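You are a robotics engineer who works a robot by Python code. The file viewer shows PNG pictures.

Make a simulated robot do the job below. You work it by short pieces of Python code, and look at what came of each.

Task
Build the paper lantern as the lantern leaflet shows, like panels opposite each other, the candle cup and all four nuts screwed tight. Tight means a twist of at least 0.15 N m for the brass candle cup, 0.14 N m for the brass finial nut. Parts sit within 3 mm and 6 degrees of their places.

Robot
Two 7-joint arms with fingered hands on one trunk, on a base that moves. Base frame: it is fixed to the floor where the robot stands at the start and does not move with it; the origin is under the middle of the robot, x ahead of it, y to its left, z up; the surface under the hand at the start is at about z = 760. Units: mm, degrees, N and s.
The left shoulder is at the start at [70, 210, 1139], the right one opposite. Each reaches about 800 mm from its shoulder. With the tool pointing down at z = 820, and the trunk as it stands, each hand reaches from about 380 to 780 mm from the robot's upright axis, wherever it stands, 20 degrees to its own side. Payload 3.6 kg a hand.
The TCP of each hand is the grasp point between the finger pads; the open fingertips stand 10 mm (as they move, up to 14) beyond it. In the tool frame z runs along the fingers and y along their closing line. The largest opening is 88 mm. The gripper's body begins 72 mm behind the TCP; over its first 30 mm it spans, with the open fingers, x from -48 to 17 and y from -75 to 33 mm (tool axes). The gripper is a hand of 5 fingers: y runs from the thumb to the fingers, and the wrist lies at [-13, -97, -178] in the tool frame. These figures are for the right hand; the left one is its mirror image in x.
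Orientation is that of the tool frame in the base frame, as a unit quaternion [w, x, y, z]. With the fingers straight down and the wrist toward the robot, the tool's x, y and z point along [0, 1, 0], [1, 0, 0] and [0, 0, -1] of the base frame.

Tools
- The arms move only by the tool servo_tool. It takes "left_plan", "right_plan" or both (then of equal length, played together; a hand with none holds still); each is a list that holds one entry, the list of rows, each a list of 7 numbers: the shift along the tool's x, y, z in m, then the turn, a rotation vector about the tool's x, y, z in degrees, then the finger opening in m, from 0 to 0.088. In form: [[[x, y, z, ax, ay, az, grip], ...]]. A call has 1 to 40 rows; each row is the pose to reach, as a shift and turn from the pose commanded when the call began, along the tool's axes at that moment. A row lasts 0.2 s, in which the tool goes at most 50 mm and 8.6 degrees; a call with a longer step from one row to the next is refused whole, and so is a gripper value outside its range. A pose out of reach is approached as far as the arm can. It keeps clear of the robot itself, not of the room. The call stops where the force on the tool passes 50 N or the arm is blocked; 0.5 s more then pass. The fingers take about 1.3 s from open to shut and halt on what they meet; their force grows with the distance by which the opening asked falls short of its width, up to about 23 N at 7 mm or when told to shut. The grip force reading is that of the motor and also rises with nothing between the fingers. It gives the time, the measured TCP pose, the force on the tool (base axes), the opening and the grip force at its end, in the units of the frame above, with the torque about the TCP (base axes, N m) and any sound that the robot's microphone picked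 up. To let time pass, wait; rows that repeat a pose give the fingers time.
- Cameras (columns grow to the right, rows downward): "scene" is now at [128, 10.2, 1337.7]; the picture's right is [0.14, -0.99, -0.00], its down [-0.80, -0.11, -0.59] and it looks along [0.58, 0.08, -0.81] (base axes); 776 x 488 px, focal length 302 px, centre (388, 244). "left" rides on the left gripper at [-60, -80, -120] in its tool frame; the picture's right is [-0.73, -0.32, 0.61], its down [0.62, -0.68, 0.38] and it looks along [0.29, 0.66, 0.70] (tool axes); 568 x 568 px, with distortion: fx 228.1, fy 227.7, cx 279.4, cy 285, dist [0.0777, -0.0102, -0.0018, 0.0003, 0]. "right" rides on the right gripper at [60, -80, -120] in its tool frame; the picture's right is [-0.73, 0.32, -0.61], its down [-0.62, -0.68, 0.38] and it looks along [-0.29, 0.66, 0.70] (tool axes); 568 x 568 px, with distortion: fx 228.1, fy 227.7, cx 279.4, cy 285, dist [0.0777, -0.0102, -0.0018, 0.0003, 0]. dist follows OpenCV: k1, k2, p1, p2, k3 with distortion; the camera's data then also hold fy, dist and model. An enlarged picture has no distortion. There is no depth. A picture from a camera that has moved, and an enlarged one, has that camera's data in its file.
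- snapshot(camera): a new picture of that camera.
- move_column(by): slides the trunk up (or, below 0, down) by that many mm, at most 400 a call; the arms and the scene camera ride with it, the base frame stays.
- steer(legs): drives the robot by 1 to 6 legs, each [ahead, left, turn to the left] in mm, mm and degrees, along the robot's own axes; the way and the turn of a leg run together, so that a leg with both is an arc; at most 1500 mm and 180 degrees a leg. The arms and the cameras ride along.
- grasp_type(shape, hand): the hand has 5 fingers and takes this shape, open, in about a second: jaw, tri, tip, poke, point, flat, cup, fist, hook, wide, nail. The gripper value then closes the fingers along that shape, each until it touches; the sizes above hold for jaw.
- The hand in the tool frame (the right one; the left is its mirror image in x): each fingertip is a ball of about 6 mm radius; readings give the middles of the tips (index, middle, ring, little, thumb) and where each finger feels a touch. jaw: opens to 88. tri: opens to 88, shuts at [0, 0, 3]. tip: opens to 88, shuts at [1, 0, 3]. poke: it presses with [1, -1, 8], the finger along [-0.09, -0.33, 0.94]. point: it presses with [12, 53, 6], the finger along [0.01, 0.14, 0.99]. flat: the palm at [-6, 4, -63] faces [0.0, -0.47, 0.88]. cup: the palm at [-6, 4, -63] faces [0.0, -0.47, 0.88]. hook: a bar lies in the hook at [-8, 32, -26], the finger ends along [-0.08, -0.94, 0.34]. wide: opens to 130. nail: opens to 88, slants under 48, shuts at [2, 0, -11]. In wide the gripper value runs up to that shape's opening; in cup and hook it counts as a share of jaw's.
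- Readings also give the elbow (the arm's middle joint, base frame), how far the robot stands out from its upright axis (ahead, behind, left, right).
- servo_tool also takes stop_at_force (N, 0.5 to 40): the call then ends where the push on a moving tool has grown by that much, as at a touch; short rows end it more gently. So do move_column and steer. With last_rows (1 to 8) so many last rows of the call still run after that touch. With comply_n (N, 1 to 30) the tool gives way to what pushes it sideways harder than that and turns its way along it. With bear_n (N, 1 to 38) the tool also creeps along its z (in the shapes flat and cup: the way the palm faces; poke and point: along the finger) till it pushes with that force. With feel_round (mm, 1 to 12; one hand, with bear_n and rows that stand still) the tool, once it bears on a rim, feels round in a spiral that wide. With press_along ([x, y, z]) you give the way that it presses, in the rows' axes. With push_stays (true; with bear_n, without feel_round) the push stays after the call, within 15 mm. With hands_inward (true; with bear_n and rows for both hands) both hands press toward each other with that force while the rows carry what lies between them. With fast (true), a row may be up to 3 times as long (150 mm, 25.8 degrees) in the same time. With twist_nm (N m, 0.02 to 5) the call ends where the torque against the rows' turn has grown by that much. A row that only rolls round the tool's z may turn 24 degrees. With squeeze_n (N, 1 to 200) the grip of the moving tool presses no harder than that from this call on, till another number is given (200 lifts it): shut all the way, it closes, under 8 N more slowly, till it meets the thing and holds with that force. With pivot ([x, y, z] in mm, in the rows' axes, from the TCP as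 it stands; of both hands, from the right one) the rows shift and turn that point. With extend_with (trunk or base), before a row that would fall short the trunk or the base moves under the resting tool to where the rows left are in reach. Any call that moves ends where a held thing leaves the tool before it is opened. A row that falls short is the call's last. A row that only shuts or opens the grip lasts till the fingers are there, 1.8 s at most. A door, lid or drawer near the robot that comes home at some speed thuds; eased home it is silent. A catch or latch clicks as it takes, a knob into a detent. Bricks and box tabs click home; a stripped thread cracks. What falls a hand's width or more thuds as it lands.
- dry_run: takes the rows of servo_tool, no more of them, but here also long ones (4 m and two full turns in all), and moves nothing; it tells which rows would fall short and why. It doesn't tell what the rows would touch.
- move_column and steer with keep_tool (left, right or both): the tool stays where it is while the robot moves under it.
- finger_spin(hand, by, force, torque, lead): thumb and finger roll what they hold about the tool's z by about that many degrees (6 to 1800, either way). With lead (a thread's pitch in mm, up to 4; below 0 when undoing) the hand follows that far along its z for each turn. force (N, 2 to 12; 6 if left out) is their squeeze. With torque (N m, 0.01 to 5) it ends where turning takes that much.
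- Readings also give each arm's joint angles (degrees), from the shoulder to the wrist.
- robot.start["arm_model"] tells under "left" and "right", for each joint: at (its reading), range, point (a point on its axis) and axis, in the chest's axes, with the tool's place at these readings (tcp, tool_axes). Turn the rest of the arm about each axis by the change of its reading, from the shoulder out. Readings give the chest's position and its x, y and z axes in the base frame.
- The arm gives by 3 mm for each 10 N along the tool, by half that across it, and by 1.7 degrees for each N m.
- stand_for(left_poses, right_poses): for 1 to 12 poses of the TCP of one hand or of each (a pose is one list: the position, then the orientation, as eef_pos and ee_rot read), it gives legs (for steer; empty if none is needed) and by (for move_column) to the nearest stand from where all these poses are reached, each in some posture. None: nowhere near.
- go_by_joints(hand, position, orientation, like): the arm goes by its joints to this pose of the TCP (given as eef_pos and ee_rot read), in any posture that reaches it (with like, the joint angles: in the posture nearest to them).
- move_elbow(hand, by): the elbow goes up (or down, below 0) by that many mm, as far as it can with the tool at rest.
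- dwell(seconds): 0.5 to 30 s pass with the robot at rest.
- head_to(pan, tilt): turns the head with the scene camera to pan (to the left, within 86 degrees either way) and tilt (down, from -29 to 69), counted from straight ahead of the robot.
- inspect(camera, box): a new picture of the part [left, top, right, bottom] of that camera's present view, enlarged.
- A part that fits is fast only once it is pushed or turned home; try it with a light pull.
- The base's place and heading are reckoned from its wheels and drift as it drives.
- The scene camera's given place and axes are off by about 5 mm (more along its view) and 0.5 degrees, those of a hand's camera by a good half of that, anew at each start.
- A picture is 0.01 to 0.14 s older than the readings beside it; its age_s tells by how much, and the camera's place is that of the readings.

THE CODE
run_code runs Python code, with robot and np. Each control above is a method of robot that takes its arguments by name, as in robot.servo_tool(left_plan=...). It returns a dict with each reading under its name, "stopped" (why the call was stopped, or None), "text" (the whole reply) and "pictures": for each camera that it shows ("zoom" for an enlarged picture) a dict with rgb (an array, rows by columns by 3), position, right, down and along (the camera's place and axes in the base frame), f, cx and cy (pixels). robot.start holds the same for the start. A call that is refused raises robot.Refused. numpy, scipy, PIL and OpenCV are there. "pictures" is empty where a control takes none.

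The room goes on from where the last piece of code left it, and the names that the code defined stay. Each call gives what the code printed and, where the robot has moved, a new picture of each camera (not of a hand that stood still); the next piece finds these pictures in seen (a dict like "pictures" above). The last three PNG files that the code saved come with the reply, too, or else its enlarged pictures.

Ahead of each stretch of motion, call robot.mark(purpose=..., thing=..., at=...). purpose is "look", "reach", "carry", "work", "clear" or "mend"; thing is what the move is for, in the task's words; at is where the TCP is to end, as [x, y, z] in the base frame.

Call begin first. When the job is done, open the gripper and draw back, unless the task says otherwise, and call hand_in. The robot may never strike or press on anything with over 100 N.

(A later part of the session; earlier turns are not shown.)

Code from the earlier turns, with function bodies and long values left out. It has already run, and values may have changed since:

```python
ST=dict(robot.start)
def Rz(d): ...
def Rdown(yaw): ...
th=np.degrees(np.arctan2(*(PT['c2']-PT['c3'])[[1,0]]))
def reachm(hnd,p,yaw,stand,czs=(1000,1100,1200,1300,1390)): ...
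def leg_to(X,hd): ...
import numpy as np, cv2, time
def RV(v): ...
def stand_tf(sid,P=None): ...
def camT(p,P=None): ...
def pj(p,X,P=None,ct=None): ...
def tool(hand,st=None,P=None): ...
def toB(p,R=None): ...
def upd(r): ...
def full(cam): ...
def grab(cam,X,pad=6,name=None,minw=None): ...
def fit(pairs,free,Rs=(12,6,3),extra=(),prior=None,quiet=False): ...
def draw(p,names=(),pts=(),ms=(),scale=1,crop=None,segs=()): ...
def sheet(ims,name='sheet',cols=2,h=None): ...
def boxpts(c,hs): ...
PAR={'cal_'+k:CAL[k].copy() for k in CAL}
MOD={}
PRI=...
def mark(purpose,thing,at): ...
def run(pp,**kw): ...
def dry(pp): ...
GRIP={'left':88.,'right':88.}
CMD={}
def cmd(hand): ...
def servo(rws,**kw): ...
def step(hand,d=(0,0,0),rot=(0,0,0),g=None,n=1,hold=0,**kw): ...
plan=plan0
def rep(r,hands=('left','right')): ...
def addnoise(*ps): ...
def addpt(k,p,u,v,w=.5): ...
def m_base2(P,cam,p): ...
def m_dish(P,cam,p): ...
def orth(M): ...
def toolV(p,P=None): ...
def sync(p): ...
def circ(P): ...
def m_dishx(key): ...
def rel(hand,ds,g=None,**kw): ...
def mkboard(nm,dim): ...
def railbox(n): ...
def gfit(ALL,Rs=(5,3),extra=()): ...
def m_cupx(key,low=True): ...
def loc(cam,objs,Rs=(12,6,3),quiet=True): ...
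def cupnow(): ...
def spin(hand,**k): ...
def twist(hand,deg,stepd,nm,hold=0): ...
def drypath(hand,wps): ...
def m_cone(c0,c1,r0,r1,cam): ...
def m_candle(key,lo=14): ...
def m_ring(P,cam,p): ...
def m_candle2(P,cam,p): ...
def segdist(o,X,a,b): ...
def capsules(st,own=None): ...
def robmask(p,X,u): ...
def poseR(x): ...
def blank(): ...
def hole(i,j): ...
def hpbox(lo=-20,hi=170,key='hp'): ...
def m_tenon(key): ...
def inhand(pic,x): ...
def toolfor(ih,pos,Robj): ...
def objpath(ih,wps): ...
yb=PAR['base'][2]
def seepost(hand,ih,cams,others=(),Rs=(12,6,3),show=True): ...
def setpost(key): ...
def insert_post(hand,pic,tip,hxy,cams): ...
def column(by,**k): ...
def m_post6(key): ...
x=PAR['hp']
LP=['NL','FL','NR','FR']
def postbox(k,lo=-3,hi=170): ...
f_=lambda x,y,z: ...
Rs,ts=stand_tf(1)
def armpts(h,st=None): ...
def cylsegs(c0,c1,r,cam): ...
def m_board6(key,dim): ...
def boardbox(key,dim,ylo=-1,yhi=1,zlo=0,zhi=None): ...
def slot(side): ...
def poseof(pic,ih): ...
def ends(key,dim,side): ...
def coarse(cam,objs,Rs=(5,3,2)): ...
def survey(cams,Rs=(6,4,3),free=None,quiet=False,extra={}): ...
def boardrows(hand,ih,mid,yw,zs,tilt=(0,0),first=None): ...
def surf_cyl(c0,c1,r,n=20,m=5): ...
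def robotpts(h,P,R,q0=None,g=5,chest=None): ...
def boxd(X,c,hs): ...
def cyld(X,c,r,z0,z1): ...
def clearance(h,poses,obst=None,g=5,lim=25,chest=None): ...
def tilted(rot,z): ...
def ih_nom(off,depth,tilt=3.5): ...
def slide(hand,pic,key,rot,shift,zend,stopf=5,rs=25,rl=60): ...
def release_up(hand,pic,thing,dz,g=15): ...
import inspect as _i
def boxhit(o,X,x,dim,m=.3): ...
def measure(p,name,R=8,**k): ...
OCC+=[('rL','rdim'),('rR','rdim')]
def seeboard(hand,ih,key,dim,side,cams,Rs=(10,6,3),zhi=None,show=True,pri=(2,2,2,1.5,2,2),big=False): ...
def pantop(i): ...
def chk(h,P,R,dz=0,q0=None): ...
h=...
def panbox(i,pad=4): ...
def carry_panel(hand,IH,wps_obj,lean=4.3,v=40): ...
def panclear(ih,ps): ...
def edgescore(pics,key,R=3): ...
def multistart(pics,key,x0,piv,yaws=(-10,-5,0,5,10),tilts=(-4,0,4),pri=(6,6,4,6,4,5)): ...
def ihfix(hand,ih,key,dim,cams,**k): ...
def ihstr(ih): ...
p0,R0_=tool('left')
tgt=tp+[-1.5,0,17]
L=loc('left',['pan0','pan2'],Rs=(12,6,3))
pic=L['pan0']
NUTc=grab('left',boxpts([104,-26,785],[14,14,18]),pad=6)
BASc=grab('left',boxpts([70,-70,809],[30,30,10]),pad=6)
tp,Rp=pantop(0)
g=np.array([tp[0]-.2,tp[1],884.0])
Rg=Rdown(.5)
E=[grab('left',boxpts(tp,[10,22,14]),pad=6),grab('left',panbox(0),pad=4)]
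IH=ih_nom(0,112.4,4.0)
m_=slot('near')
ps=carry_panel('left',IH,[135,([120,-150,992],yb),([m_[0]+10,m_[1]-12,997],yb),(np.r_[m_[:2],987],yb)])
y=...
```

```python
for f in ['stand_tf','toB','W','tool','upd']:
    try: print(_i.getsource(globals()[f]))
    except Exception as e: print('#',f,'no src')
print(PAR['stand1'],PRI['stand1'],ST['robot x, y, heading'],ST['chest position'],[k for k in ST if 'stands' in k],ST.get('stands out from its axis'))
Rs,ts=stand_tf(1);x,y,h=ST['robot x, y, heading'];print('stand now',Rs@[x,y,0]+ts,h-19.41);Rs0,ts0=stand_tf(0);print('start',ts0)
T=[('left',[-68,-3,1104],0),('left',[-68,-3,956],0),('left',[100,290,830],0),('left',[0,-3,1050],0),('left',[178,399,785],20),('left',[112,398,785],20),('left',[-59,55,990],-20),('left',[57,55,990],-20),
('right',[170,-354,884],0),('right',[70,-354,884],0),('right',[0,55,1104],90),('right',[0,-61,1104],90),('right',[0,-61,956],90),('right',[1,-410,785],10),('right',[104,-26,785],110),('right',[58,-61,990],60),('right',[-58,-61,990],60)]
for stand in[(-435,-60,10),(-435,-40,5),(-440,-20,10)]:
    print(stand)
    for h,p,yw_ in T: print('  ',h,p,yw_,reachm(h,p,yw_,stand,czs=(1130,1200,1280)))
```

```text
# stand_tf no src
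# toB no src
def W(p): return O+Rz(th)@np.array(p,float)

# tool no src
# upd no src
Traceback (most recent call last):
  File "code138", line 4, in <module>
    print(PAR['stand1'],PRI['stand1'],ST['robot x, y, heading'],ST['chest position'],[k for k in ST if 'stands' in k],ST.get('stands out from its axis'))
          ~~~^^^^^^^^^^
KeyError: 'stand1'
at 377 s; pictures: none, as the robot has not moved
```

```python
print(PAR['stand0'],ST['robot x, y, heading'],ST['chest position'],[(k,ST[k]) for k in ST if 'stands' in k or 'trunk' in k])
Rs,ts=stand_tf(1);x,y,h=ST['robot x, y, heading'];print('stand now',Rs@[x,y,0]+ts,h-19.41);Rs0,ts0=stand_tf(0);print('start',ts0)
T=[('left',[-68,-3,1104],0),('left',[-68,-3,956],0),('left',[100,290,830],0),('left',[0,-3,1050],0),('left',[178,399,785],20),('left',[112,398,785],20),('left',[-59,55,990],-20),('left',[57,55,990],-20),
('right',[170,-354,884],0),('right',[70,-354,884],0),('right',[0,55,1104],90),('right',[0,-61,1104],90),('right',[0,-61,956],90),('right',[1,-410,785],10),('right',[104,-26,785],110),('right',[58,-61,990],60),('right',[-58,-61,990],60)]
for stand in[(-435,-60,10),(-435,-40,5),(-440,-20,10)]:
    print(stand)
    for h,p,yw_ in T: print('  ',h,p,yw_,reachm(h,p,yw_,stand,czs=(1130,1200,1280)))
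```

```text
[ 0.23 -3.91  0.45] [114.1, -343.0, 29.6] [119.9, -343.0, 1278.3] [('trunk travel left (down, up)', [-816.0, 124.0]), ('stands out', [635.0, 267.0, 267.0, 552.0])]
stand now [-433.74 -204.55    0.  ] 10.190000000000001
start [-428.38  149.58    0.  ]
(-435, -60, 10)
   left [-68, -3, 1104] 0 [15, 10, 5]
   left [-68, -3, 956] 0 [5, 10, 10]
   left [100, 290, 830] 0 [20, 20, 20]
   left [0, -3, 1050] 0 [20, 20, 20]
   left [178, 399, 785] 20 [20, 20, -1]
   left [112, 398, 785] 20 [20, 20, 20]
   left [-59, 55, 990] -20 [5, 5, 5]
   left [57, 55, 990] -20 [20, 20, 20]
   right [170, -354, 884] 0 [20, 20, 20]
   right [70, -354, 884] 0 [15, 20, 20]
   right [0, 55, 1104] 90 [20, 20, 20]
   right [0, -61, 1104] 90 [20, 20, 20]
   right [0, -61, 956] 90 [20, 20, 20]
   right [1, -410, 785] 10 [20, 20, 20]
   right [104, -26, 785] 110 [20, 20, 20]
   right [58, -61, 990] 60 [20, 20, 20]
   right [-58, -61, 990] 60 [1, 1, 5]
(-435, -40, 5)
   left [-68, -3, 1104] 0 [15, 5, 5]
   left [-68, -3, 956] 0 [5, 5, 10]
   left [100, 290, 830] 0 [20, 20, 20]
   left [0, -3, 1050] 0 [20, 20, 15]
   left [178, 399, 785] 20 [20, 20, 20]
   left [112, 398, 785] 20 [20, 20, 20]
   left [-59, 55, 990] -20 [1, 1, 5]
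   left [57, 55, 990] -20 [20, 20, 20]
   right [170, -354, 884] 0 [20, 20, 20]
   right [70, -354, 884] 0 [20, 20, 20]
   right [0, 55, 1104] 90 [20, 20, 20]
   right [0, -61, 1104] 90 [20, 20, 20]
   right [0, -61, 956] 90 [20, 20, 20]
   right [1, -410, 785] 10 [20, 20, 20]
   right [104, -26, 785] 110 [20, 20, -1]
   right [58, -61, 990] 60 [20, 20, 20]
   right [-58, -61, 990] 60 [5, 5, 10]
(-440, -20, 10)
   left [-68, -3, 1104] 0 [20, 15, 10]
   left [-68, -3, 956] 0 [10, 15, 10]
   left [100, 290, 830] 0 [20, 20, 20]
   left [0, -3, 1050] 0 [20, 20, 20]
   left [178, 399, 785] 20 [20, 20, -1]
   left [112, 398, 785] 20 [20, 20, 20]
   left [-59, 55, 990] -20 [5, 5, 10]
   left [57, 55, 990] -20 [20, 20, 20]
   right [170, -354, 884] 0 [20, 20, 20]
   right [70, -354, 884] 0 [20, 20, 20]
   right [0, 55, 1104] 90 [20, 20, 20]
   right [0, -61, 1104] 90 [20, 20, 20]
   right [0, -61, 956] 90 [20, 20, 20]
   right [1, -410, 785] 10 [20, 20, 20]
   right [104, -26, 785] 110 [20, 20, 20]
   right [58, -61, 990] 60 [20, 20, 20]
   right [-58, -61, 990] 60 [1, 1, 5]
at 377 s; pictures: none, as the robot has not moved
```

```python
T=[('left',[-68,-3,1104],0),('left',[-68,-3,956],0),('left',[178,399,785],10),('left',[178,399,785],35),('left',[-59,55,990],-60),('left',[-59,55,990],-20),('left',[-59,55,990],20),
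('right',[170,-354,884],0),('right',[0,55,956],90),('right',[1,-410,785],10),('right',[104,-26,785],90),('right',[104,-26,785],110),('right',[-58,-61,990],20),('right',[-58,-61,990],60),('right',[-58,-61,990],100)]
for stand in[(-452,-35,8),(-460,-20,7)]:
    print(stand)
    for h,p,yw_ in T: print('  ',h,p,yw_,reachm(h,p,yw_,stand,czs=(1130,1200,1240,1280)))
```

```text
(-452, -35, 8)
   left [-68, -3, 1104] 0 [20, 15, 10, 10]
   left [-68, -3, 956] 0 [10, 10, 15, 10]
   left [178, 399, 785] 10 [20, 20, -1, -1]
   left [178, 399, 785] 35 [20, 20, 15, -1]
   left [-59, 55, 990] -60 [15, 15, 15, 20]
   left [-59, 55, 990] -20 [5, 5, 10, 10]
   left [-59, 55, 990] 20 [10, 10, 10, 10]
   right [170, -354, 884] 0 [20, 20, 20, 20]
   right [0, 55, 956] 90 [20, 20, 20, 20]
   right [1, -410, 785] 10 [20, 20, 20, 20]
   right [104, -26, 785] 90 [20, 20, 20, 20]
   right [104, -26, 785] 110 [20, 20, 20, -1]
   right [-58, -61, 990] 20 [1, 1, 1, 5]
   right [-58, -61, 990] 60 [5, 5, 5, 10]
   right [-58, -61, 990] 100 [20, 20, 20, 20]
(-460, -20, 7)
   left [-68, -3, 1104] 0 [20, 15, 15, 15]
   left [-68, -3, 956] 0 [15, 15, 15, 10]
   left [178, 399, 785] 10 [20, 20, -1, -1]
   left [178, 399, 785] 35 [20, 20, 20, -1]
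   left [-59, 55, 990] -60 [15, 15, 20, 20]
   left [-59, 55, 990] -20 [10, 10, 10, 10]
   left [-59, 55, 990] 20 [15, 15, 10, 10]
   right [170, -354, 884] 0 [20, 20, 20, 20]
   right [0, 55, 956] 90 [20, 20, 20, 20]
   right [1, -410, 785] 10 [20, 20, 20, 20]
   right [104, -26, 785] 90 [20, 20, 20, 20]
   right [104, -26, 785] 110 [20, 20, 20, -1]
   right [-58, -61, 990] 20 [1, 1, 1, 5]
   right [-58, -61, 990] 60 [5, 5, 10, 10]
   right [-58, -61, 990] 100 [20, 20, 20, 20]
at 377 s; pictures: none, as the robot has not moved
```

```python
p0,R0_=cmd('left');GRIP['left']=0;d=np.array([np.sin(np.radians(4.1)),0,np.cos(np.radians(4.1))])
ps=[(p0+d*s,R0_,0) for s in(3,9,20)]
ps+=plan('left',[(p0+d*25+[0,0,110],R0_,None),([135,-190,1108],RV([0,-4,0])@Rdown(3),None)],start=(ps[-1][0],R0_),v=40,rnd=25)
_=dry({'left':ps})
mark('carry','chequered panel',np.r_[slot('near')[:2],955])
r=run({'left':ps})
XB=toB([-458,-25,0]);leg=leg_to(XB,7.5+th);print(XB,leg)
r=upd(robot.steer(legs=[leg],keep_tool='right'));ST['sid']=2;PAR['stand2']=np.zeros(3);PRI['stand2']=(np.zeros(3),[8,8,1.]);rep(r);print(ST['robot x, y, heading'])
for h in('left','right'):CMD[h]=tool(h)
```

```text
dry: every row is in reach
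left fingertips at the last pose, as now bent (base frame): [[651.0, -144.0, 1104.0], [645.0, -130.0, 1105.0], [626.0, -122.0, 1158.0], [622.0, -115.0, 1163.0], [638.0, -141.0, 1106.0]]
t 380.0 stopped: None
  > left_touch: [[-7.6, 0.7, 3.3], [8.6, 3.0, 2.8], -, -, [1.2, -3.2, 2.7]]
  > left joints allow a turn about the tool's z of: [110.0, -60.0]
  left T [ 135.2  -186.16 1107.2 ] yaw 3.1 z [0.07, -0.0, -0.998] F [-0.38 -0.18 -0.3 ] M [-0.03 -0.01  0.01] w 0.2 gf 22.8 q [99.1, 8.5, -100.3, 90.6, 57.5, -72.3, 83.8] chest z 1277.1
   read-cmd [ 0.2   3.84 -0.8  -0.01 -0.01  0.12]
[  31.56 -181.71    0.  ] [3.643605466616515, 181.16178275510427, -2.6916638402347033]
t 384.2 stopped: None
  > left_touch: [[-7.8, 0.9, 3.6], [6.8, 1.6, 3.2], -, -, [0.1, -2.3, 2.6]]
  left T [ 107.58  -28.   1106.7 ] yaw 0.5 z [0.071, -0.003, -0.997] F [0.07 0.5  0.6 ] M [-0.03 -0.03  0.01] w 0.2 gf 23.8 q [98.5, 8.4, -100.8, 90.6, 56.9, -72.0, 84.2] chest z 1281.9
  right T [  52.9  -340.59  997.8 ] yaw 90.3 z [-0.005, 0.009, -1.0] F [0.48 0.47 0.  ] M [ 0.01  0.02 -0.04] w 19.9 gf 0.1 q [59.1, 72.6, -69.4, 82.1, 120.3, -72.6, -83.6] chest z 1281.9
[31.3, -176.5, 26.9]
at 384 s; pictures: scene, right, left
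```

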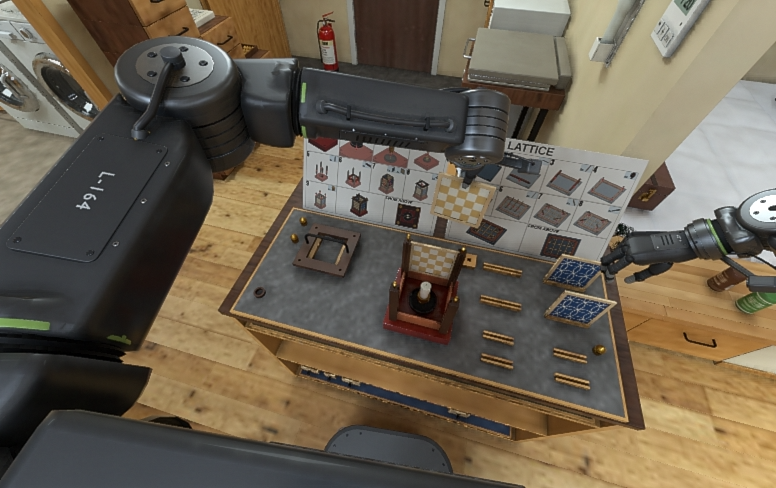

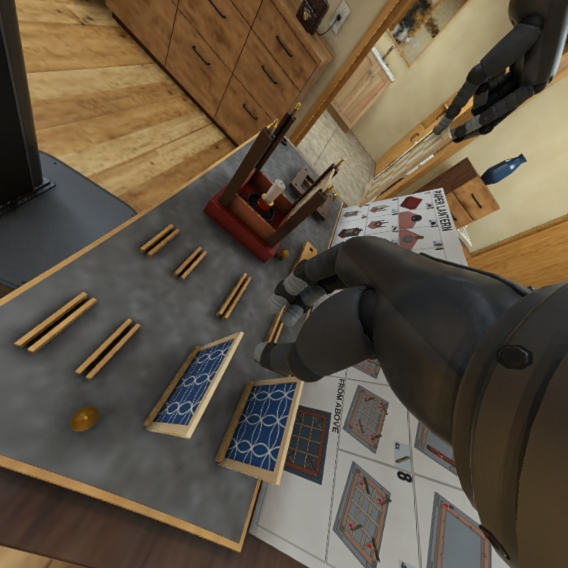

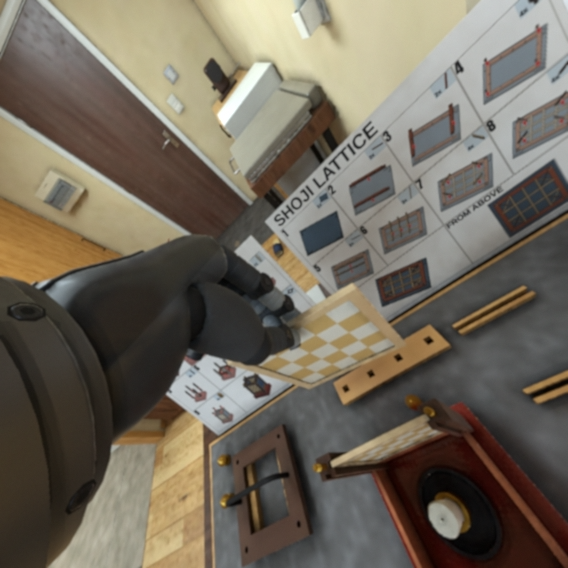

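```python
cams=['scene','left','right']
objs=['base']+LP+['pan2','pan3','pF']
Fs=[full(c) for c in cams];nk=addnoise(*Fs)
fit([(F,n) for F in Fs for n in objs],['stand2'],Rs=(8,6,4,3))
prs=[]
for c in cams:
    for n in ['base','pan2','pan3']+LP:
        A,B,V=MOD[n](PAR,camT(full(c))[0],None);X=np.r_[A[V],B[V]];F=full(c);ct=camT(F)
        if np.any((X-ct[0])@ct[1][:,2]<15):continue
        uv=pj(F,X).mean(0)
        if 10<uv[0]<F['rgb'].shape[1]-10 and 10<uv[1]<F['rgb'].shape[0]-10: prs.append((grab(c,X),n))
fr={k:None for k in nk};fr['stand2']=None
ms=fit(prs,fr,Rs=(10,6,3),prior={k:(np.zeros(6),[1,1,1,.12,.12,.12]) for k in nk})
sheet([draw(F,objs) for F in Fs],'s2',cols=3,h=500)
for h in('left','right'):CMD[h]=tool(h);print(h,CMD[h][0])
IH2=ihfix('left',IH,'hn','ndim',['left','right','scene']);print(ihstr(IH2))
```

```text
fit med 0.73 px
  stand2 [ 0.2  -2.78 -0.36] +- [0.11 0.13 0.03]
fit med 0.29 px
  n_scene_96 [-0.06 -0.93  0.38  0.    0.   -0.08] +- [0.63 0.62 0.44 0.04 0.04 0.05]
  n_left_96 [ 1.19  0.37 -0.21  0.2  -0.22  0.07] +- [0.49 0.56 0.48 0.05 0.05 0.05]
  n_right_96 [-0.05 -0.36  0.17  0.03 -0.17  0.01] +- [0.54 0.56 0.45 0.04 0.04 0.05]
  stand2 [-0.31 -3.2  -0.12] +- [0.63 0.6  0.06]
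left [ 107.22  -31.43 1106.7 ]
right [  51.88 -343.9   997.8 ]
loc left [ 1.07 -0.22  1.72 -0.08 -0.2  -0.08] med 0.26 inl 0.95
loc right [ 0.38  0.5   1.12  0.15 -0.21  0.01] med 0.18 inl 0.92
loc scene [ 0.27  0.19  2.04  0.06 -0.03 -0.19] med 0.21 inl 0.93
tilts {'NL': [-0.22, 0.1], 'FL': [-0.17, 0.15], 'NR': [-0.05, -0.02], 'FR': [0.05, 0.06]}
  242 [110.22 -29.12 994.43  -5.69   1.8   -0.74]
  241 [110.21 -29.17 994.47  -5.7    1.75  -0.79]
  189 [109.85 -29.14 994.99  -5.15   1.86   1.24]
  178 [111.58 -29.41 992.97  -7.47   1.63  -0.42]
pos [  3.08  -8.36 111.42] yaw -6.22 tilt [1.87 3.36]
at 384 s; pictures: s2.png
```

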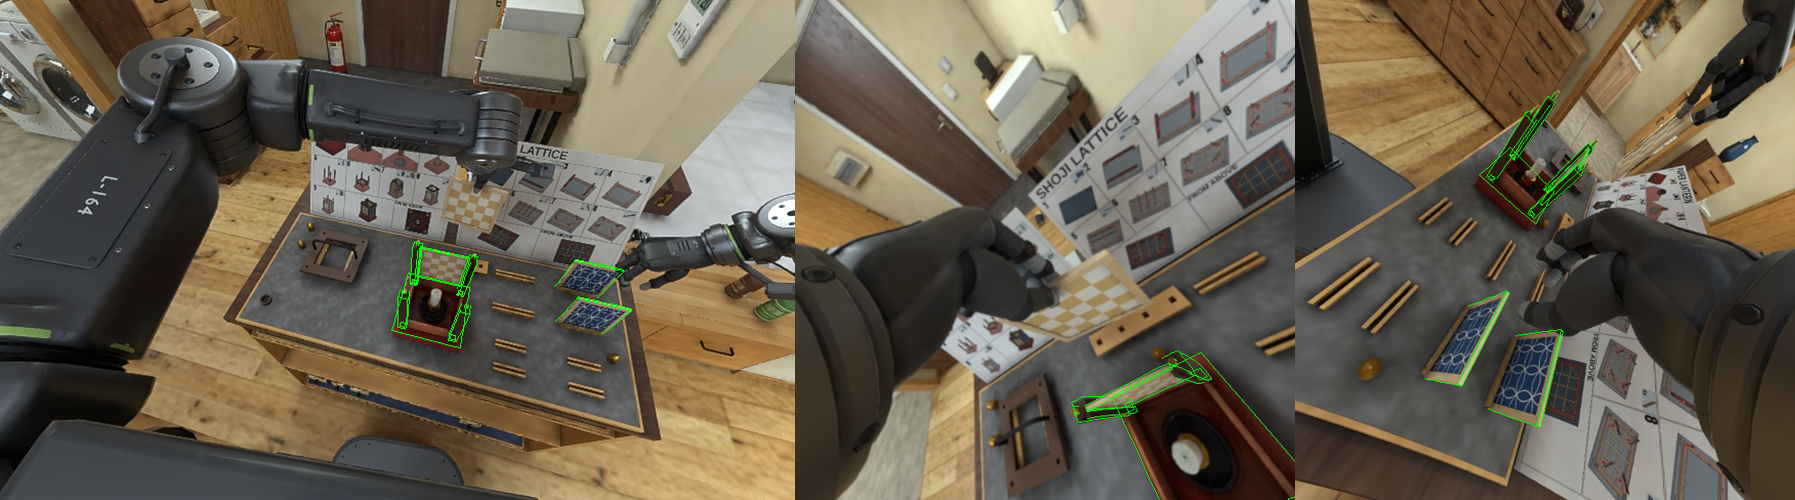

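```python
FRM={}
def framepics(tagn,cams):
    for c in cams:
        for nm,X in dict(fr=boxpts([100,290,805],[90,90,40]),n1=boxpts([178,399,785],[16,16,18]),n2=boxpts([112,398,785],[16,16,18])).items():
            FRM[tagn,c,nm]=grab(c,X,pad=5)
framepics('a',['left','scene'])
FRM['a','right','nR']=grab('right',boxpts([1,-410,785],[16,16,18]),pad=5);FRM['a','scene','nR']=grab('scene',boxpts([1,-410,785],[16,16,18]),pad=5)
FRM['a','right','nB']=grab('right',boxpts([104,-26,785],[16,16,18]),pad=5)
IH=IH2;m_=slot('near');sync(full('left'))
ps=plan('left',objpath(IH,[([m_[0]+15,m_[1]-2,996],yb),(np.r_[m_[:2],987],yb)]),v=40,rnd=10);panclear(IH,ps);_=dry({'left':ps})
r=run({'left':ps})
IH2=ihfix('left',IH,'hn','ndim',['left','right','scene'],yaws=(-3,0,4),tilts=(-2,0,2));print(ihstr(IH2))
pic,mid,yw=seeboard('left',IH2,'hn','ndim','near',['left','right','scene'],Rs=(8,5,3),zhi=25)
print(ihstr(inhand(pic,PAR['hn'])))
```

```text
visual-cmd [ 3.37 -0.6  -0.53] [ 0.14 -0.04  0.16]
panel clear {'candle': 101, 'NL': 10, 'FL': 27, 'NR': 10, 'FR': 15}
dry: every row is in reach
left fingertips at the last pose, as now bent (base frame): [[406.0, -30.0, 1096.0], [402.0, -16.0, 1097.0], [383.0, -7.0, 1154.0], [378.0, 2.0, 1158.0], [393.0, -28.0, 1097.0]]
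t 385.9 stopped: None
  > left_touch: [[-8.1, 1.0, 4.2], [7.4, 2.3, 3.5], -, -, [0.8, -3.4, 3.5]]
  > left joints allow a turn about the tool's z of: [80.0, -90.0]
  left T [ -57.48   -2.19 1099.9 ] yaw 6.6 z [0.064, -0.029, -0.998] F [0.42 0.28 0.4 ] M [ 0.    0.   -0.02] w 0.2 gf 22.4 q [121.2, 9.3, -116.4, 129.5, 63.0, -73.6, 126.9] chest z 1281.5
   read-cmd [-0.54  0.51  1.14 -0.16 -0.1  -0.1 ]
loc left [ 0.78 -1.41  1.71  0.12 -0.16 -0.22] med 0.21 inl 0.91
loc right [ 1.19  0.63  1.36  0.14 -0.24 -0.04] med 0.27 inl 0.92
loc scene [ 0.22 -0.29  1.57 -0.02 -0.03 -0.06] med 0.20 inl 0.86
tilts {'NL': [-0.18, 0.04], 'FL': [0.48, -0.01], 'NR': [0.14, 0.04], 'FR': [0.0, -0.02]}
  149 [-58.09  -2.86 987.64   1.17   0.09  -0.43]
  149 [-58.09  -2.86 987.65   1.17   0.09  -0.44]
  149 [-58.08  -2.86 987.68   1.16   0.08  -0.46]
  121 [-56.65  -2.51 987.7    4.87   0.05  -0.27]
pos [  2.93  -8.44 111.84] yaw -5.48 tilt [2.01 3.31]
loc left [ 0.77 -1.4   1.8   0.11 -0.16 -0.23] med 0.21 inl 0.92
loc right [ 1.28  0.65  1.39  0.14 -0.25 -0.05] med 0.27 inl 0.92
loc scene [ 0.28 -0.22  1.6  -0.01 -0.03 -0.05] med 0.21 inl 0.84
tilts {'NL': [-0.17, 0.04], 'FL': [0.47, -0.02], 'NR': [0.13, 0.04], 'FR': [-0.01, -0.01]}
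predicted [-58.06  -2.83 987.56   1.18   0.08  -0.43]
  left board 215 med 0.21;  left fix 1093 med 0.20;  right board 230 med 0.52;  right fix 1049 med 0.28;  scene fix 564 med 0.20;
 noise [array([ 0.53, -1.7 ,  1.81,  0.07, -0.13, -0.24]), array([ 1.24,  0.83,  1.52,  0.16, -0.25, -0.02]), array([ 0.42, -0.43,  0.35,  0.05, -0.07, -0.2 ])] tilts {'NL': [-0.17, 0.08], 'FL': [0.2, 0.04], 'NR': [0.16, 0.1], 'FR': [0.01, 0.02]}
  hn [-57.84  -2.73 988.26   1.03   0.13  -0.59] +- [0.12 0.19 0.09 0.04 0.07 0.05]
  end [-56.9  -55.2  988.14] to groove [ -1.18  -0.74 -29.54]
  end [-58.79  49.74 988.37] to groove [ -0.03  -0.72 -29.77]
pos [  3.04  -8.27 111.34] yaw -5.66 tilt [2.06 3.1 ]
at 386 s; pictures: scene, left, s1.png
```

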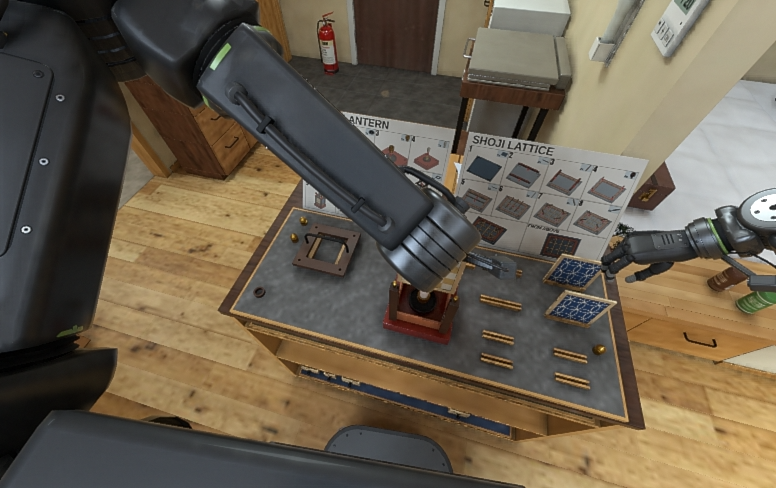

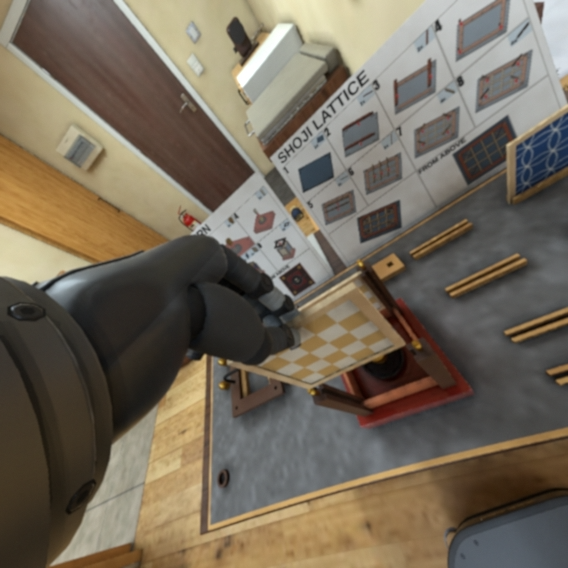

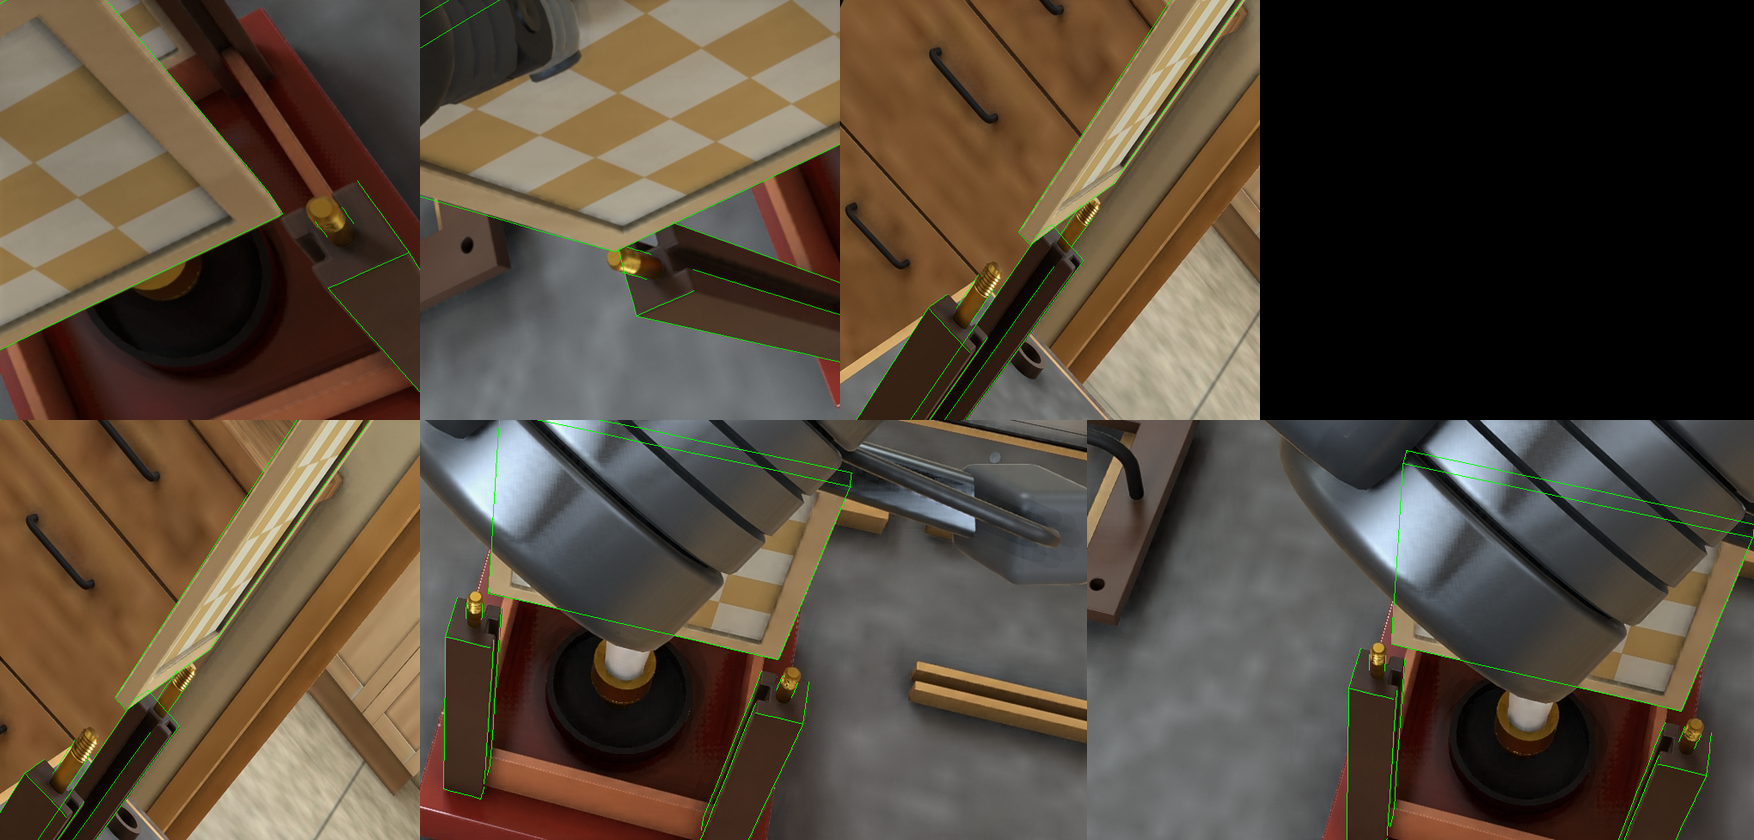

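```python
IH=inhand(pic,PAR['hn']);sync(pic)
r=run({'left':boardrows('left',IH,mid,yw,[984,976,968,963.5,962.5])},stop_at_force=3)
IH2=ihfix('left',IH,'hn','ndim',['left','right','scene'],yaws=(-3,0,4),tilts=(0,));print(ihstr(IH2))
pic,mid,yw=seeboard('left',IH2,'hn','ndim','near',['left','right','scene'],Rs=(8,5,3),zhi=25)
print(ihstr(inhand(pic,PAR['hn'])))
```

```text
visual-cmd [0.05 0.95 1.17] [-0.09 -0.36  0.07]
t 387.6 stopped: None
  > left_touch: [[-7.6, 1.0, 4.1], [6.6, 1.1, 2.8], -, -, [-0.4, -3.6, 2.6]]
  > left joints allow a turn about the tool's z of: [210.0, -90.0]
  left T [ -59.8    -2.43 1075.5 ] yaw 5.9 z [0.048, -0.031, -0.998] F [-0.05 -0.73 -0.9 ] M [-0.03  0.03  0.02] w 0.2 gf 23.3 q [118.2, 7.8, -119.3, 128.8, 59.3, -72.4, 128.6] chest z 1281.3
   read-cmd [-3.46 -0.18  1.34 -0.06  0.57 -0.23]
loc left [ 1.01 -0.14  1.4  -0.02 -0.25 -0.18] med 0.27 inl 0.90
loc right [ 1.58  1.23  1.77  0.22 -0.29 -0.04] med 0.31 inl 0.92
loc scene [ 0.16  0.23  2.25  0.01 -0.   -0.  ] med 0.25 inl 0.81
tilts {'NL': [-0.16, 0.04], 'FL': [0.22, 0.04], 'NR': [0.14, 0.13], 'FR': [0.07, 0.05]}
  155 [-60.4   -3.77 961.39   1.05   0.3    0.55]
  155 [-60.4   -3.77 961.39   1.05   0.3    0.55]
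  134 [-61.23  -3.82 961.62   2.01   0.31   0.62]
pos [  3.31  -8.08 112.28] yaw -4.93 tilt [2.29 3.22]
loc left [ 1.03 -0.17  1.38 -0.02 -0.26 -0.18] med 0.28 inl 0.90
loc right [ 1.57  1.25  1.75  0.22 -0.29 -0.04] med 0.31 inl 0.92
loc scene [ 0.15  0.24  2.21  0.02 -0.    0.  ] med 0.23 inl 0.81
tilts {'NL': [-0.16, 0.04], 'FL': [0.25, 0.03], 'NR': [0.14, 0.13], 'FR': [0.07, 0.05]}
predicted [-60.4   -3.79 961.41   1.05   0.31   0.55]
  left board 219 med 0.26;  left fix 1110 med 0.23;  right board 249 med 0.54;  right fix 1063 med 0.29;  scene fix 400 med 0.19;
 noise [array([ 1.  , -0.68,  1.35, -0.1 , -0.26, -0.2 ]), array([ 1.87,  1.59,  2.11,  0.27, -0.32, -0.04]), array([ 1.49,  1.03,  0.99,  0.15, -0.14, -0.16])] tilts {'NL': [-0.14, 0.07], 'FL': [0.1, 0.06], 'NR': [0.2, 0.21], 'FR': [0.09, 0.1]}
  hn [-60.12  -3.84 961.77   0.99   0.34   0.5 ] +- [0.11 0.16 0.1  0.04 0.07 0.05]
  end [-59.21 -56.31 961.45] to groove [ 1.41  0.27 -2.85]
  end [-61.02  48.63 962.09] to groove [ 2.19  0.28 -3.49]
pos [  3.38  -7.87 112.13] yaw -5.05 tilt [2.3  3.12]
at 388 s; pictures: scene, left, s1.png
```

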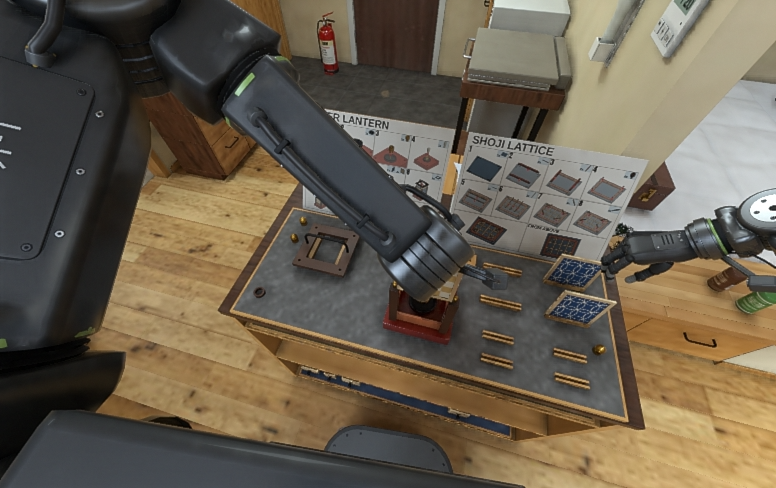

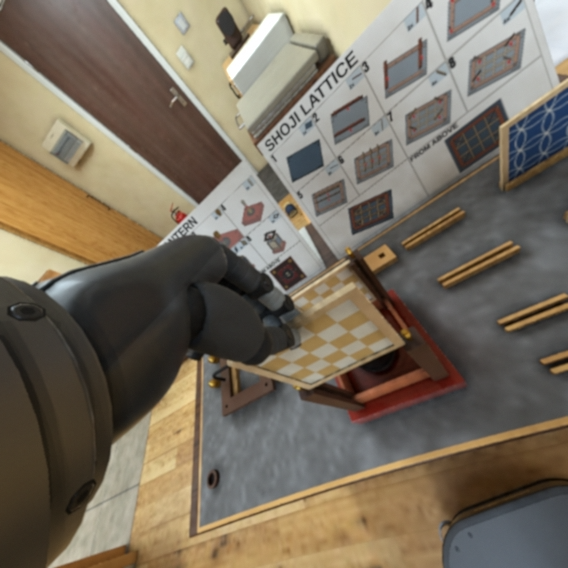

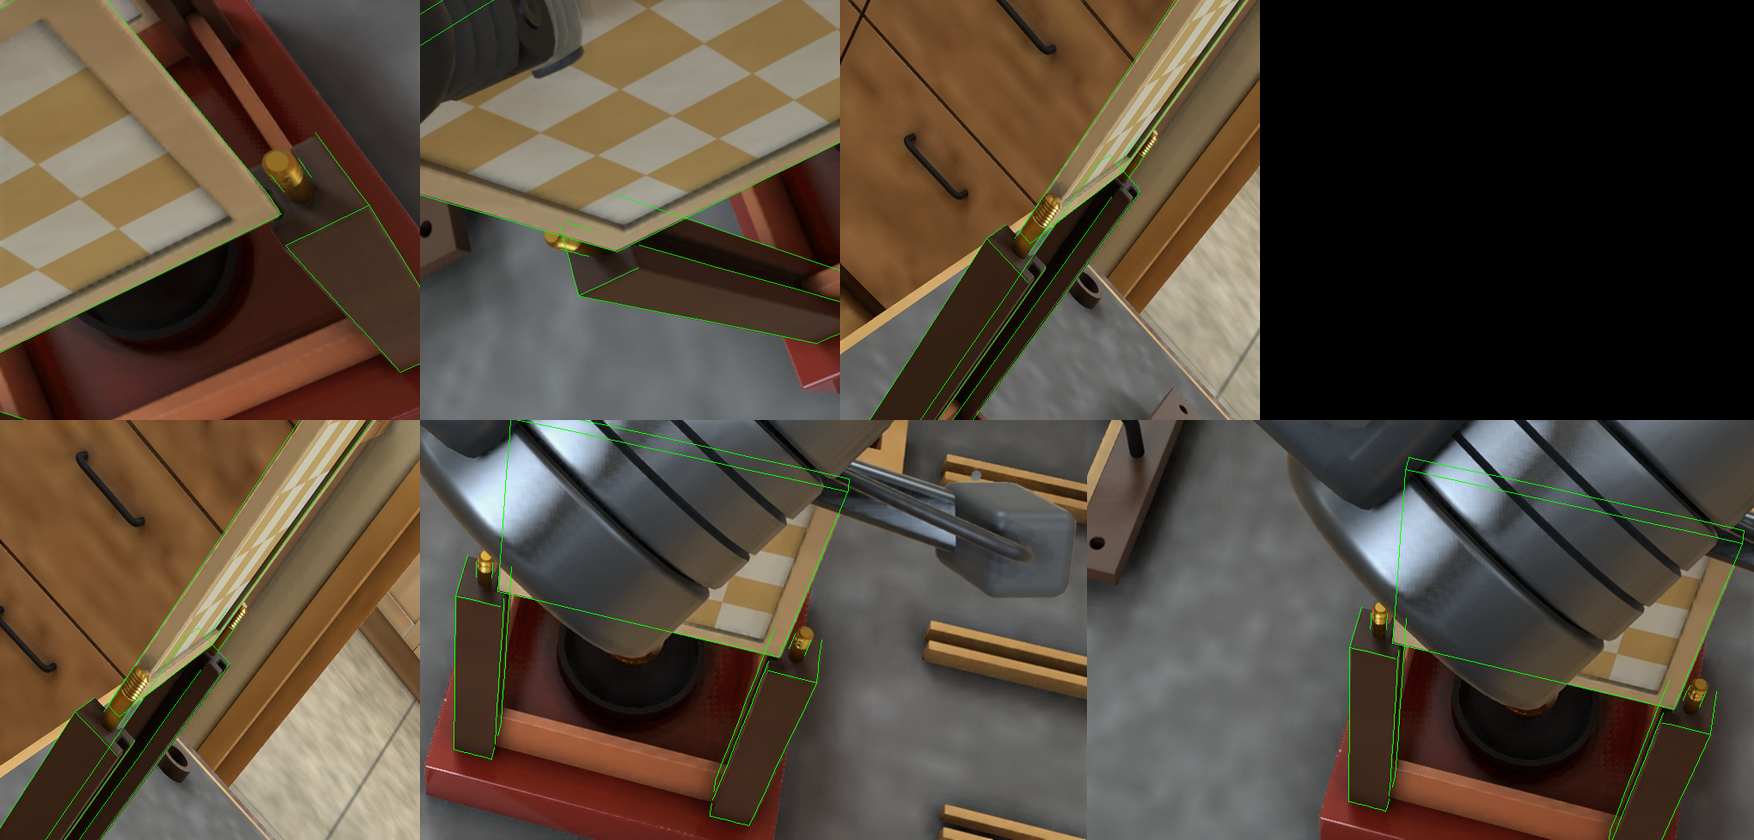

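```python
IH=inhand(pic,PAR['hn']);sync(pic)
r=run({'left':boardrows('left',IH,mid,yw,[961.5,961,958.5,955,951])},stop_at_force=3)
IH2=ihfix('left',IH,'hn','ndim',['left','right'],yaws=(-3,0,4),tilts=(0,));print(ihstr(IH2))
pic,mid,yw=seeboard('left',IH2,'hn','ndim','near',['left','right'],Rs=(8,5,3),zhi=25)
print(ihstr(inhand(pic,PAR['hn'])))
```

```text
visual-cmd [-1.18 -0.95  0.04] [ 0.11  0.45 -0.02]
t 389.0 stopped: None
  > left_touch: [[-8.1, 1.2, 3.6], [7.2, 1.4, 3.1], -, -, [-0.5, -3.5, 2.8]]
  > left joints allow a turn about the tool's z of: [230.0, -90.0]
  left T [ -57.7   -1.9 1065.5] yaw 5.4 z [0.057, -0.037, -0.998] F [ 0.35  0.09 -0.4 ] M [-0.01 -0.04  0.01] w 0.2 gf 22.8 q [116.6, 7.7, -120.5, 128.8, 56.3, -72.4, 129.8] chest z 1281.3
   read-cmd [-1.01  0.36  2.06 -0.11  0.07 -0.36]
loc left [ 0.79 -0.4   1.32  0.02 -0.08 -0.14] med 0.24 inl 0.92
loc right [ 1.18  0.72  1.87  0.18 -0.22 -0.07] med 0.34 inl 0.91
tilts {'NL': [-0.08, 0.02], 'FL': [0.09, -0.01], 'NR': [0.19, 0.16], 'FR': [0.09, -0.06]}
  154 [-58.43  -3.36 951.71   0.77   0.09   0.01]
  154 [-58.44  -3.37 951.7    0.76   0.08   0.02]
  111 [-57.15  -3.05 947.34   4.42   0.12   0.26]
pos [  3.38  -8.22 111.91] yaw -4.73 tilt [2.37 3.18]
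loc left [ 0.82 -0.42  1.29  0.02 -0.08 -0.13] med 0.25 inl 0.92
loc right [ 1.18  0.73  1.88  0.18 -0.22 -0.07] med 0.33 inl 0.91
tilts {'NL': [-0.08, 0.02], 'FL': [0.09, -0.01], 'NR': [0.2, 0.16], 'FR': [0.1, -0.06]}
predicted [-58.43  -3.37 951.72   0.77   0.1    0.01]
  left board 222 med 0.23;  left fix 1106 med 0.22;  right board 252 med 0.53;  right fix 1074 med 0.31;
 noise [array([ 1.09, -1.04,  0.95, -0.06, -0.15, -0.13]), array([ 1.32,  1.26,  2.21,  0.24, -0.24, -0.06])] tilts {'NL': [-0.08, 0.04], 'FL': [0.03, 0.02], 'NR': [0.33, 0.23], 'FR': [0.15, 0.01]}
  hn [-58.18  -3.55 952.02   0.7    0.18  -0.01] +- [0.1  0.17 0.08 0.04 0.08 0.05]
  end [-57.54 -56.02 951.86] to groove [-0.21 -0.26  6.74]
  end [-58.83  48.93 952.19] to groove [-0.07 -0.26  6.41]
pos [  3.48  -7.94 112.  ] yaw -4.89 tilt [2.39 3.13]
at 389 s; pictures: scene, left, s1.png
```

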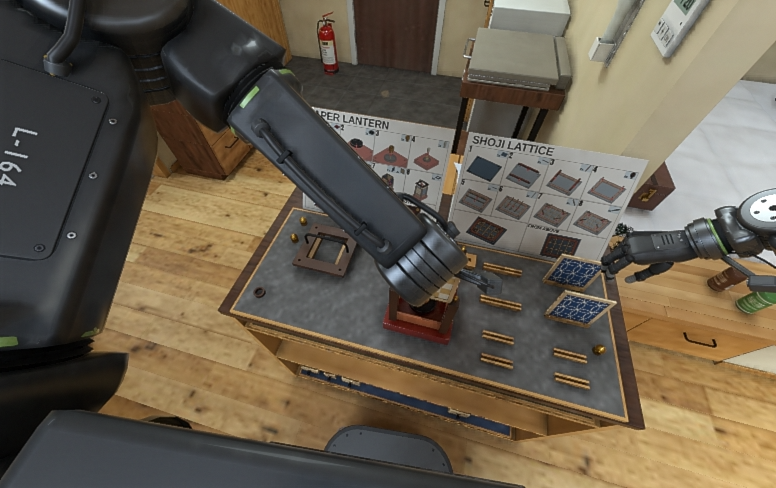

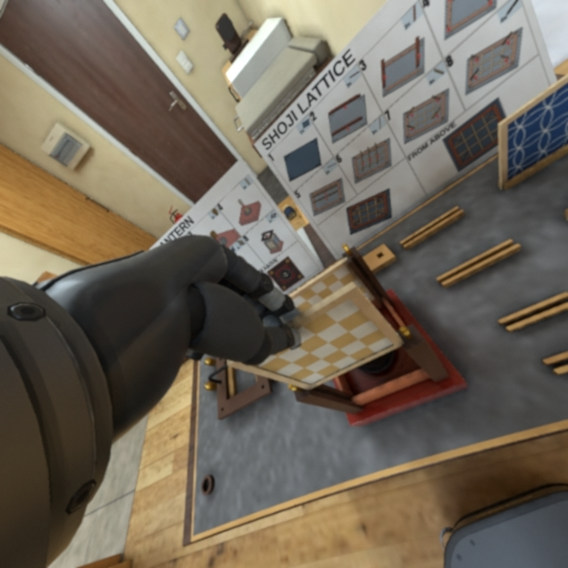

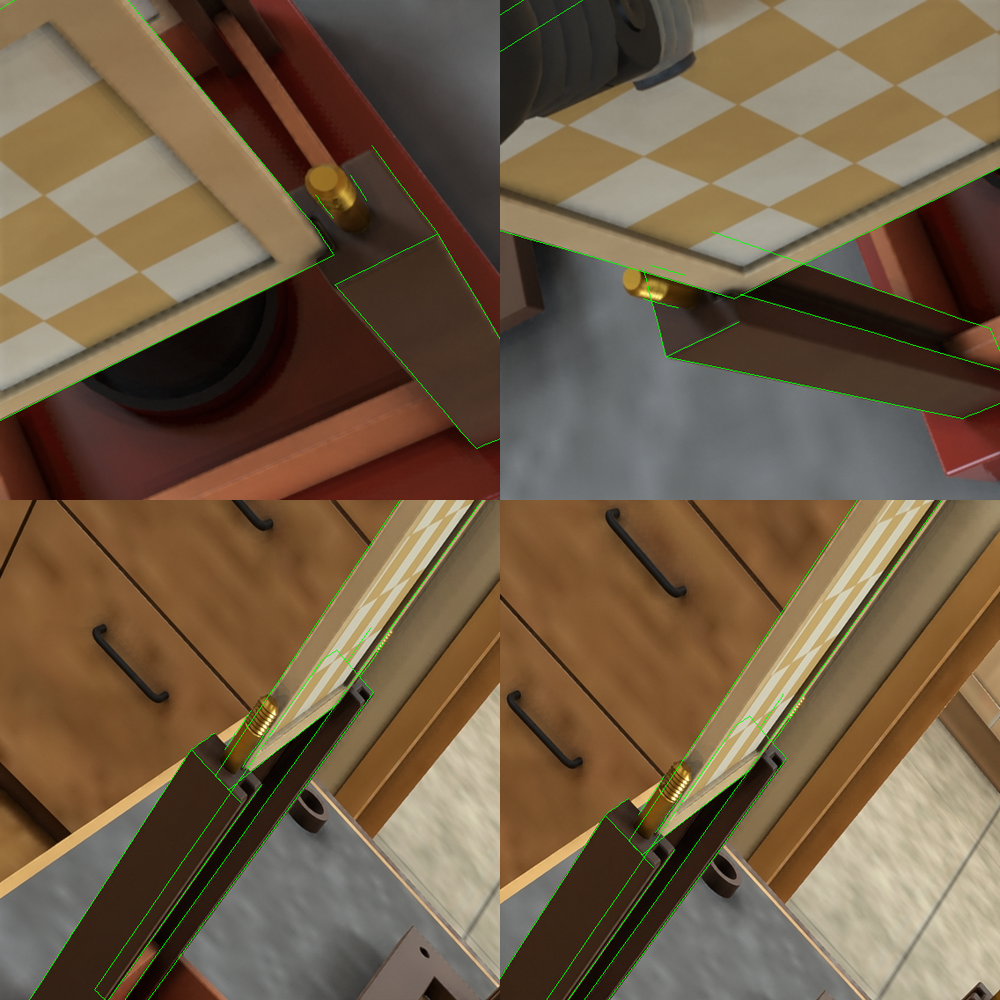

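```python
p0,R0_=cmd('left');rr=dry({'left':[(p0+[0,0,-z],R0_,0) for z in range(10,121,10)]})
if 'every row' in rr['text']:
    r=slide('left',pic,'hn',[-.2,0,-.4],[-.4,.1,0],842.4,stopf=5,rs=0,rl=14)
    PAR['pN']=np.r_[slot('near')[:2],842.4,yb,0,0];MOD['pN']=m_board6('pN','ndim');OCC.append(('pN','ndim'))
    SV=survey(['left','right'],free=[3,4,5],quiet=True)
    E=[grab('left',boardbox('pN','ndim',-1,-.4,95,115),pad=8),grab('left',boardbox('pN','ndim',.4,1,95,115),pad=8),grab('left',boardbox('pN','ndim',-1,1,-10,10),pad=8),grab('right',boardbox('pN','ndim'),pad=10)]
    sheet([draw(p,['pN']) for p in E],'s1',h=450)
    pic=SV['left','base'];print(toolV(pic))
```

```text
dry: every row is in reach
left fingertips at the last pose, as now bent (base frame): [[408.0, -30.0, 940.0], [402.0, -16.0, 940.0], [384.0, -6.0, 997.0], [380.0, 3.0, 1001.0], [394.0, -27.0, 940.0]]
visual-cmd [ 0.16 -0.26  0.91] [ 0.09 -0.03 -0.02]
t 394.7 stopped: stopped in row 17 (left hand): the force on the tool changed by as much as was asked; the commanded pose now lies on the row's line, as far along as the tool got
  > left_touch: [[-6.8, 0.4, 2.8], [9.2, 0.2, 1.6], -, -, [0.0, -1.1, 2.5]]
  > left joints allow a turn about the tool's z of: [310.0, -60.0]
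  > stopped in row 17 (left hand): the force on the tool changed by as much as was asked; the commanded pose now lies on the row's line, as far along as the tool got
  left T [-57.58  -2.47 954.1 ] yaw 5.0 z [0.057, -0.044, -0.997] F [ 0.47 -0.17 -0.6 ] M [ 0.02 -0.06 -0.01] w 0.2 gf 22.6 q [100.8, 1.5, -132.1, 121.1, 38.5, -72.6, 138.5] chest z 1283.4
loc left [ 0.71  0.43  0.92 -0.09  0.   -0.07] med 0.49 inl 0.81
loc right [-0.82 -0.3   1.16  0.05 -0.01  0.  ] med 0.31 inl 0.86
tilts {'NL': [-0.24, -0.43], 'FL': [-0.23, 0.03], 'NR': [0.09, 0.1], 'FR': [0.03, -0.21]}
(array([-57.64,  -2.11, 953.08]), array([[-0.09,  0.99,  0.06],
       [ 1.  ,  0.09, -0.04],
       [-0.05,  0.05, -1.  ]]))
at 395 s; pictures: scene, left, s1.png
```

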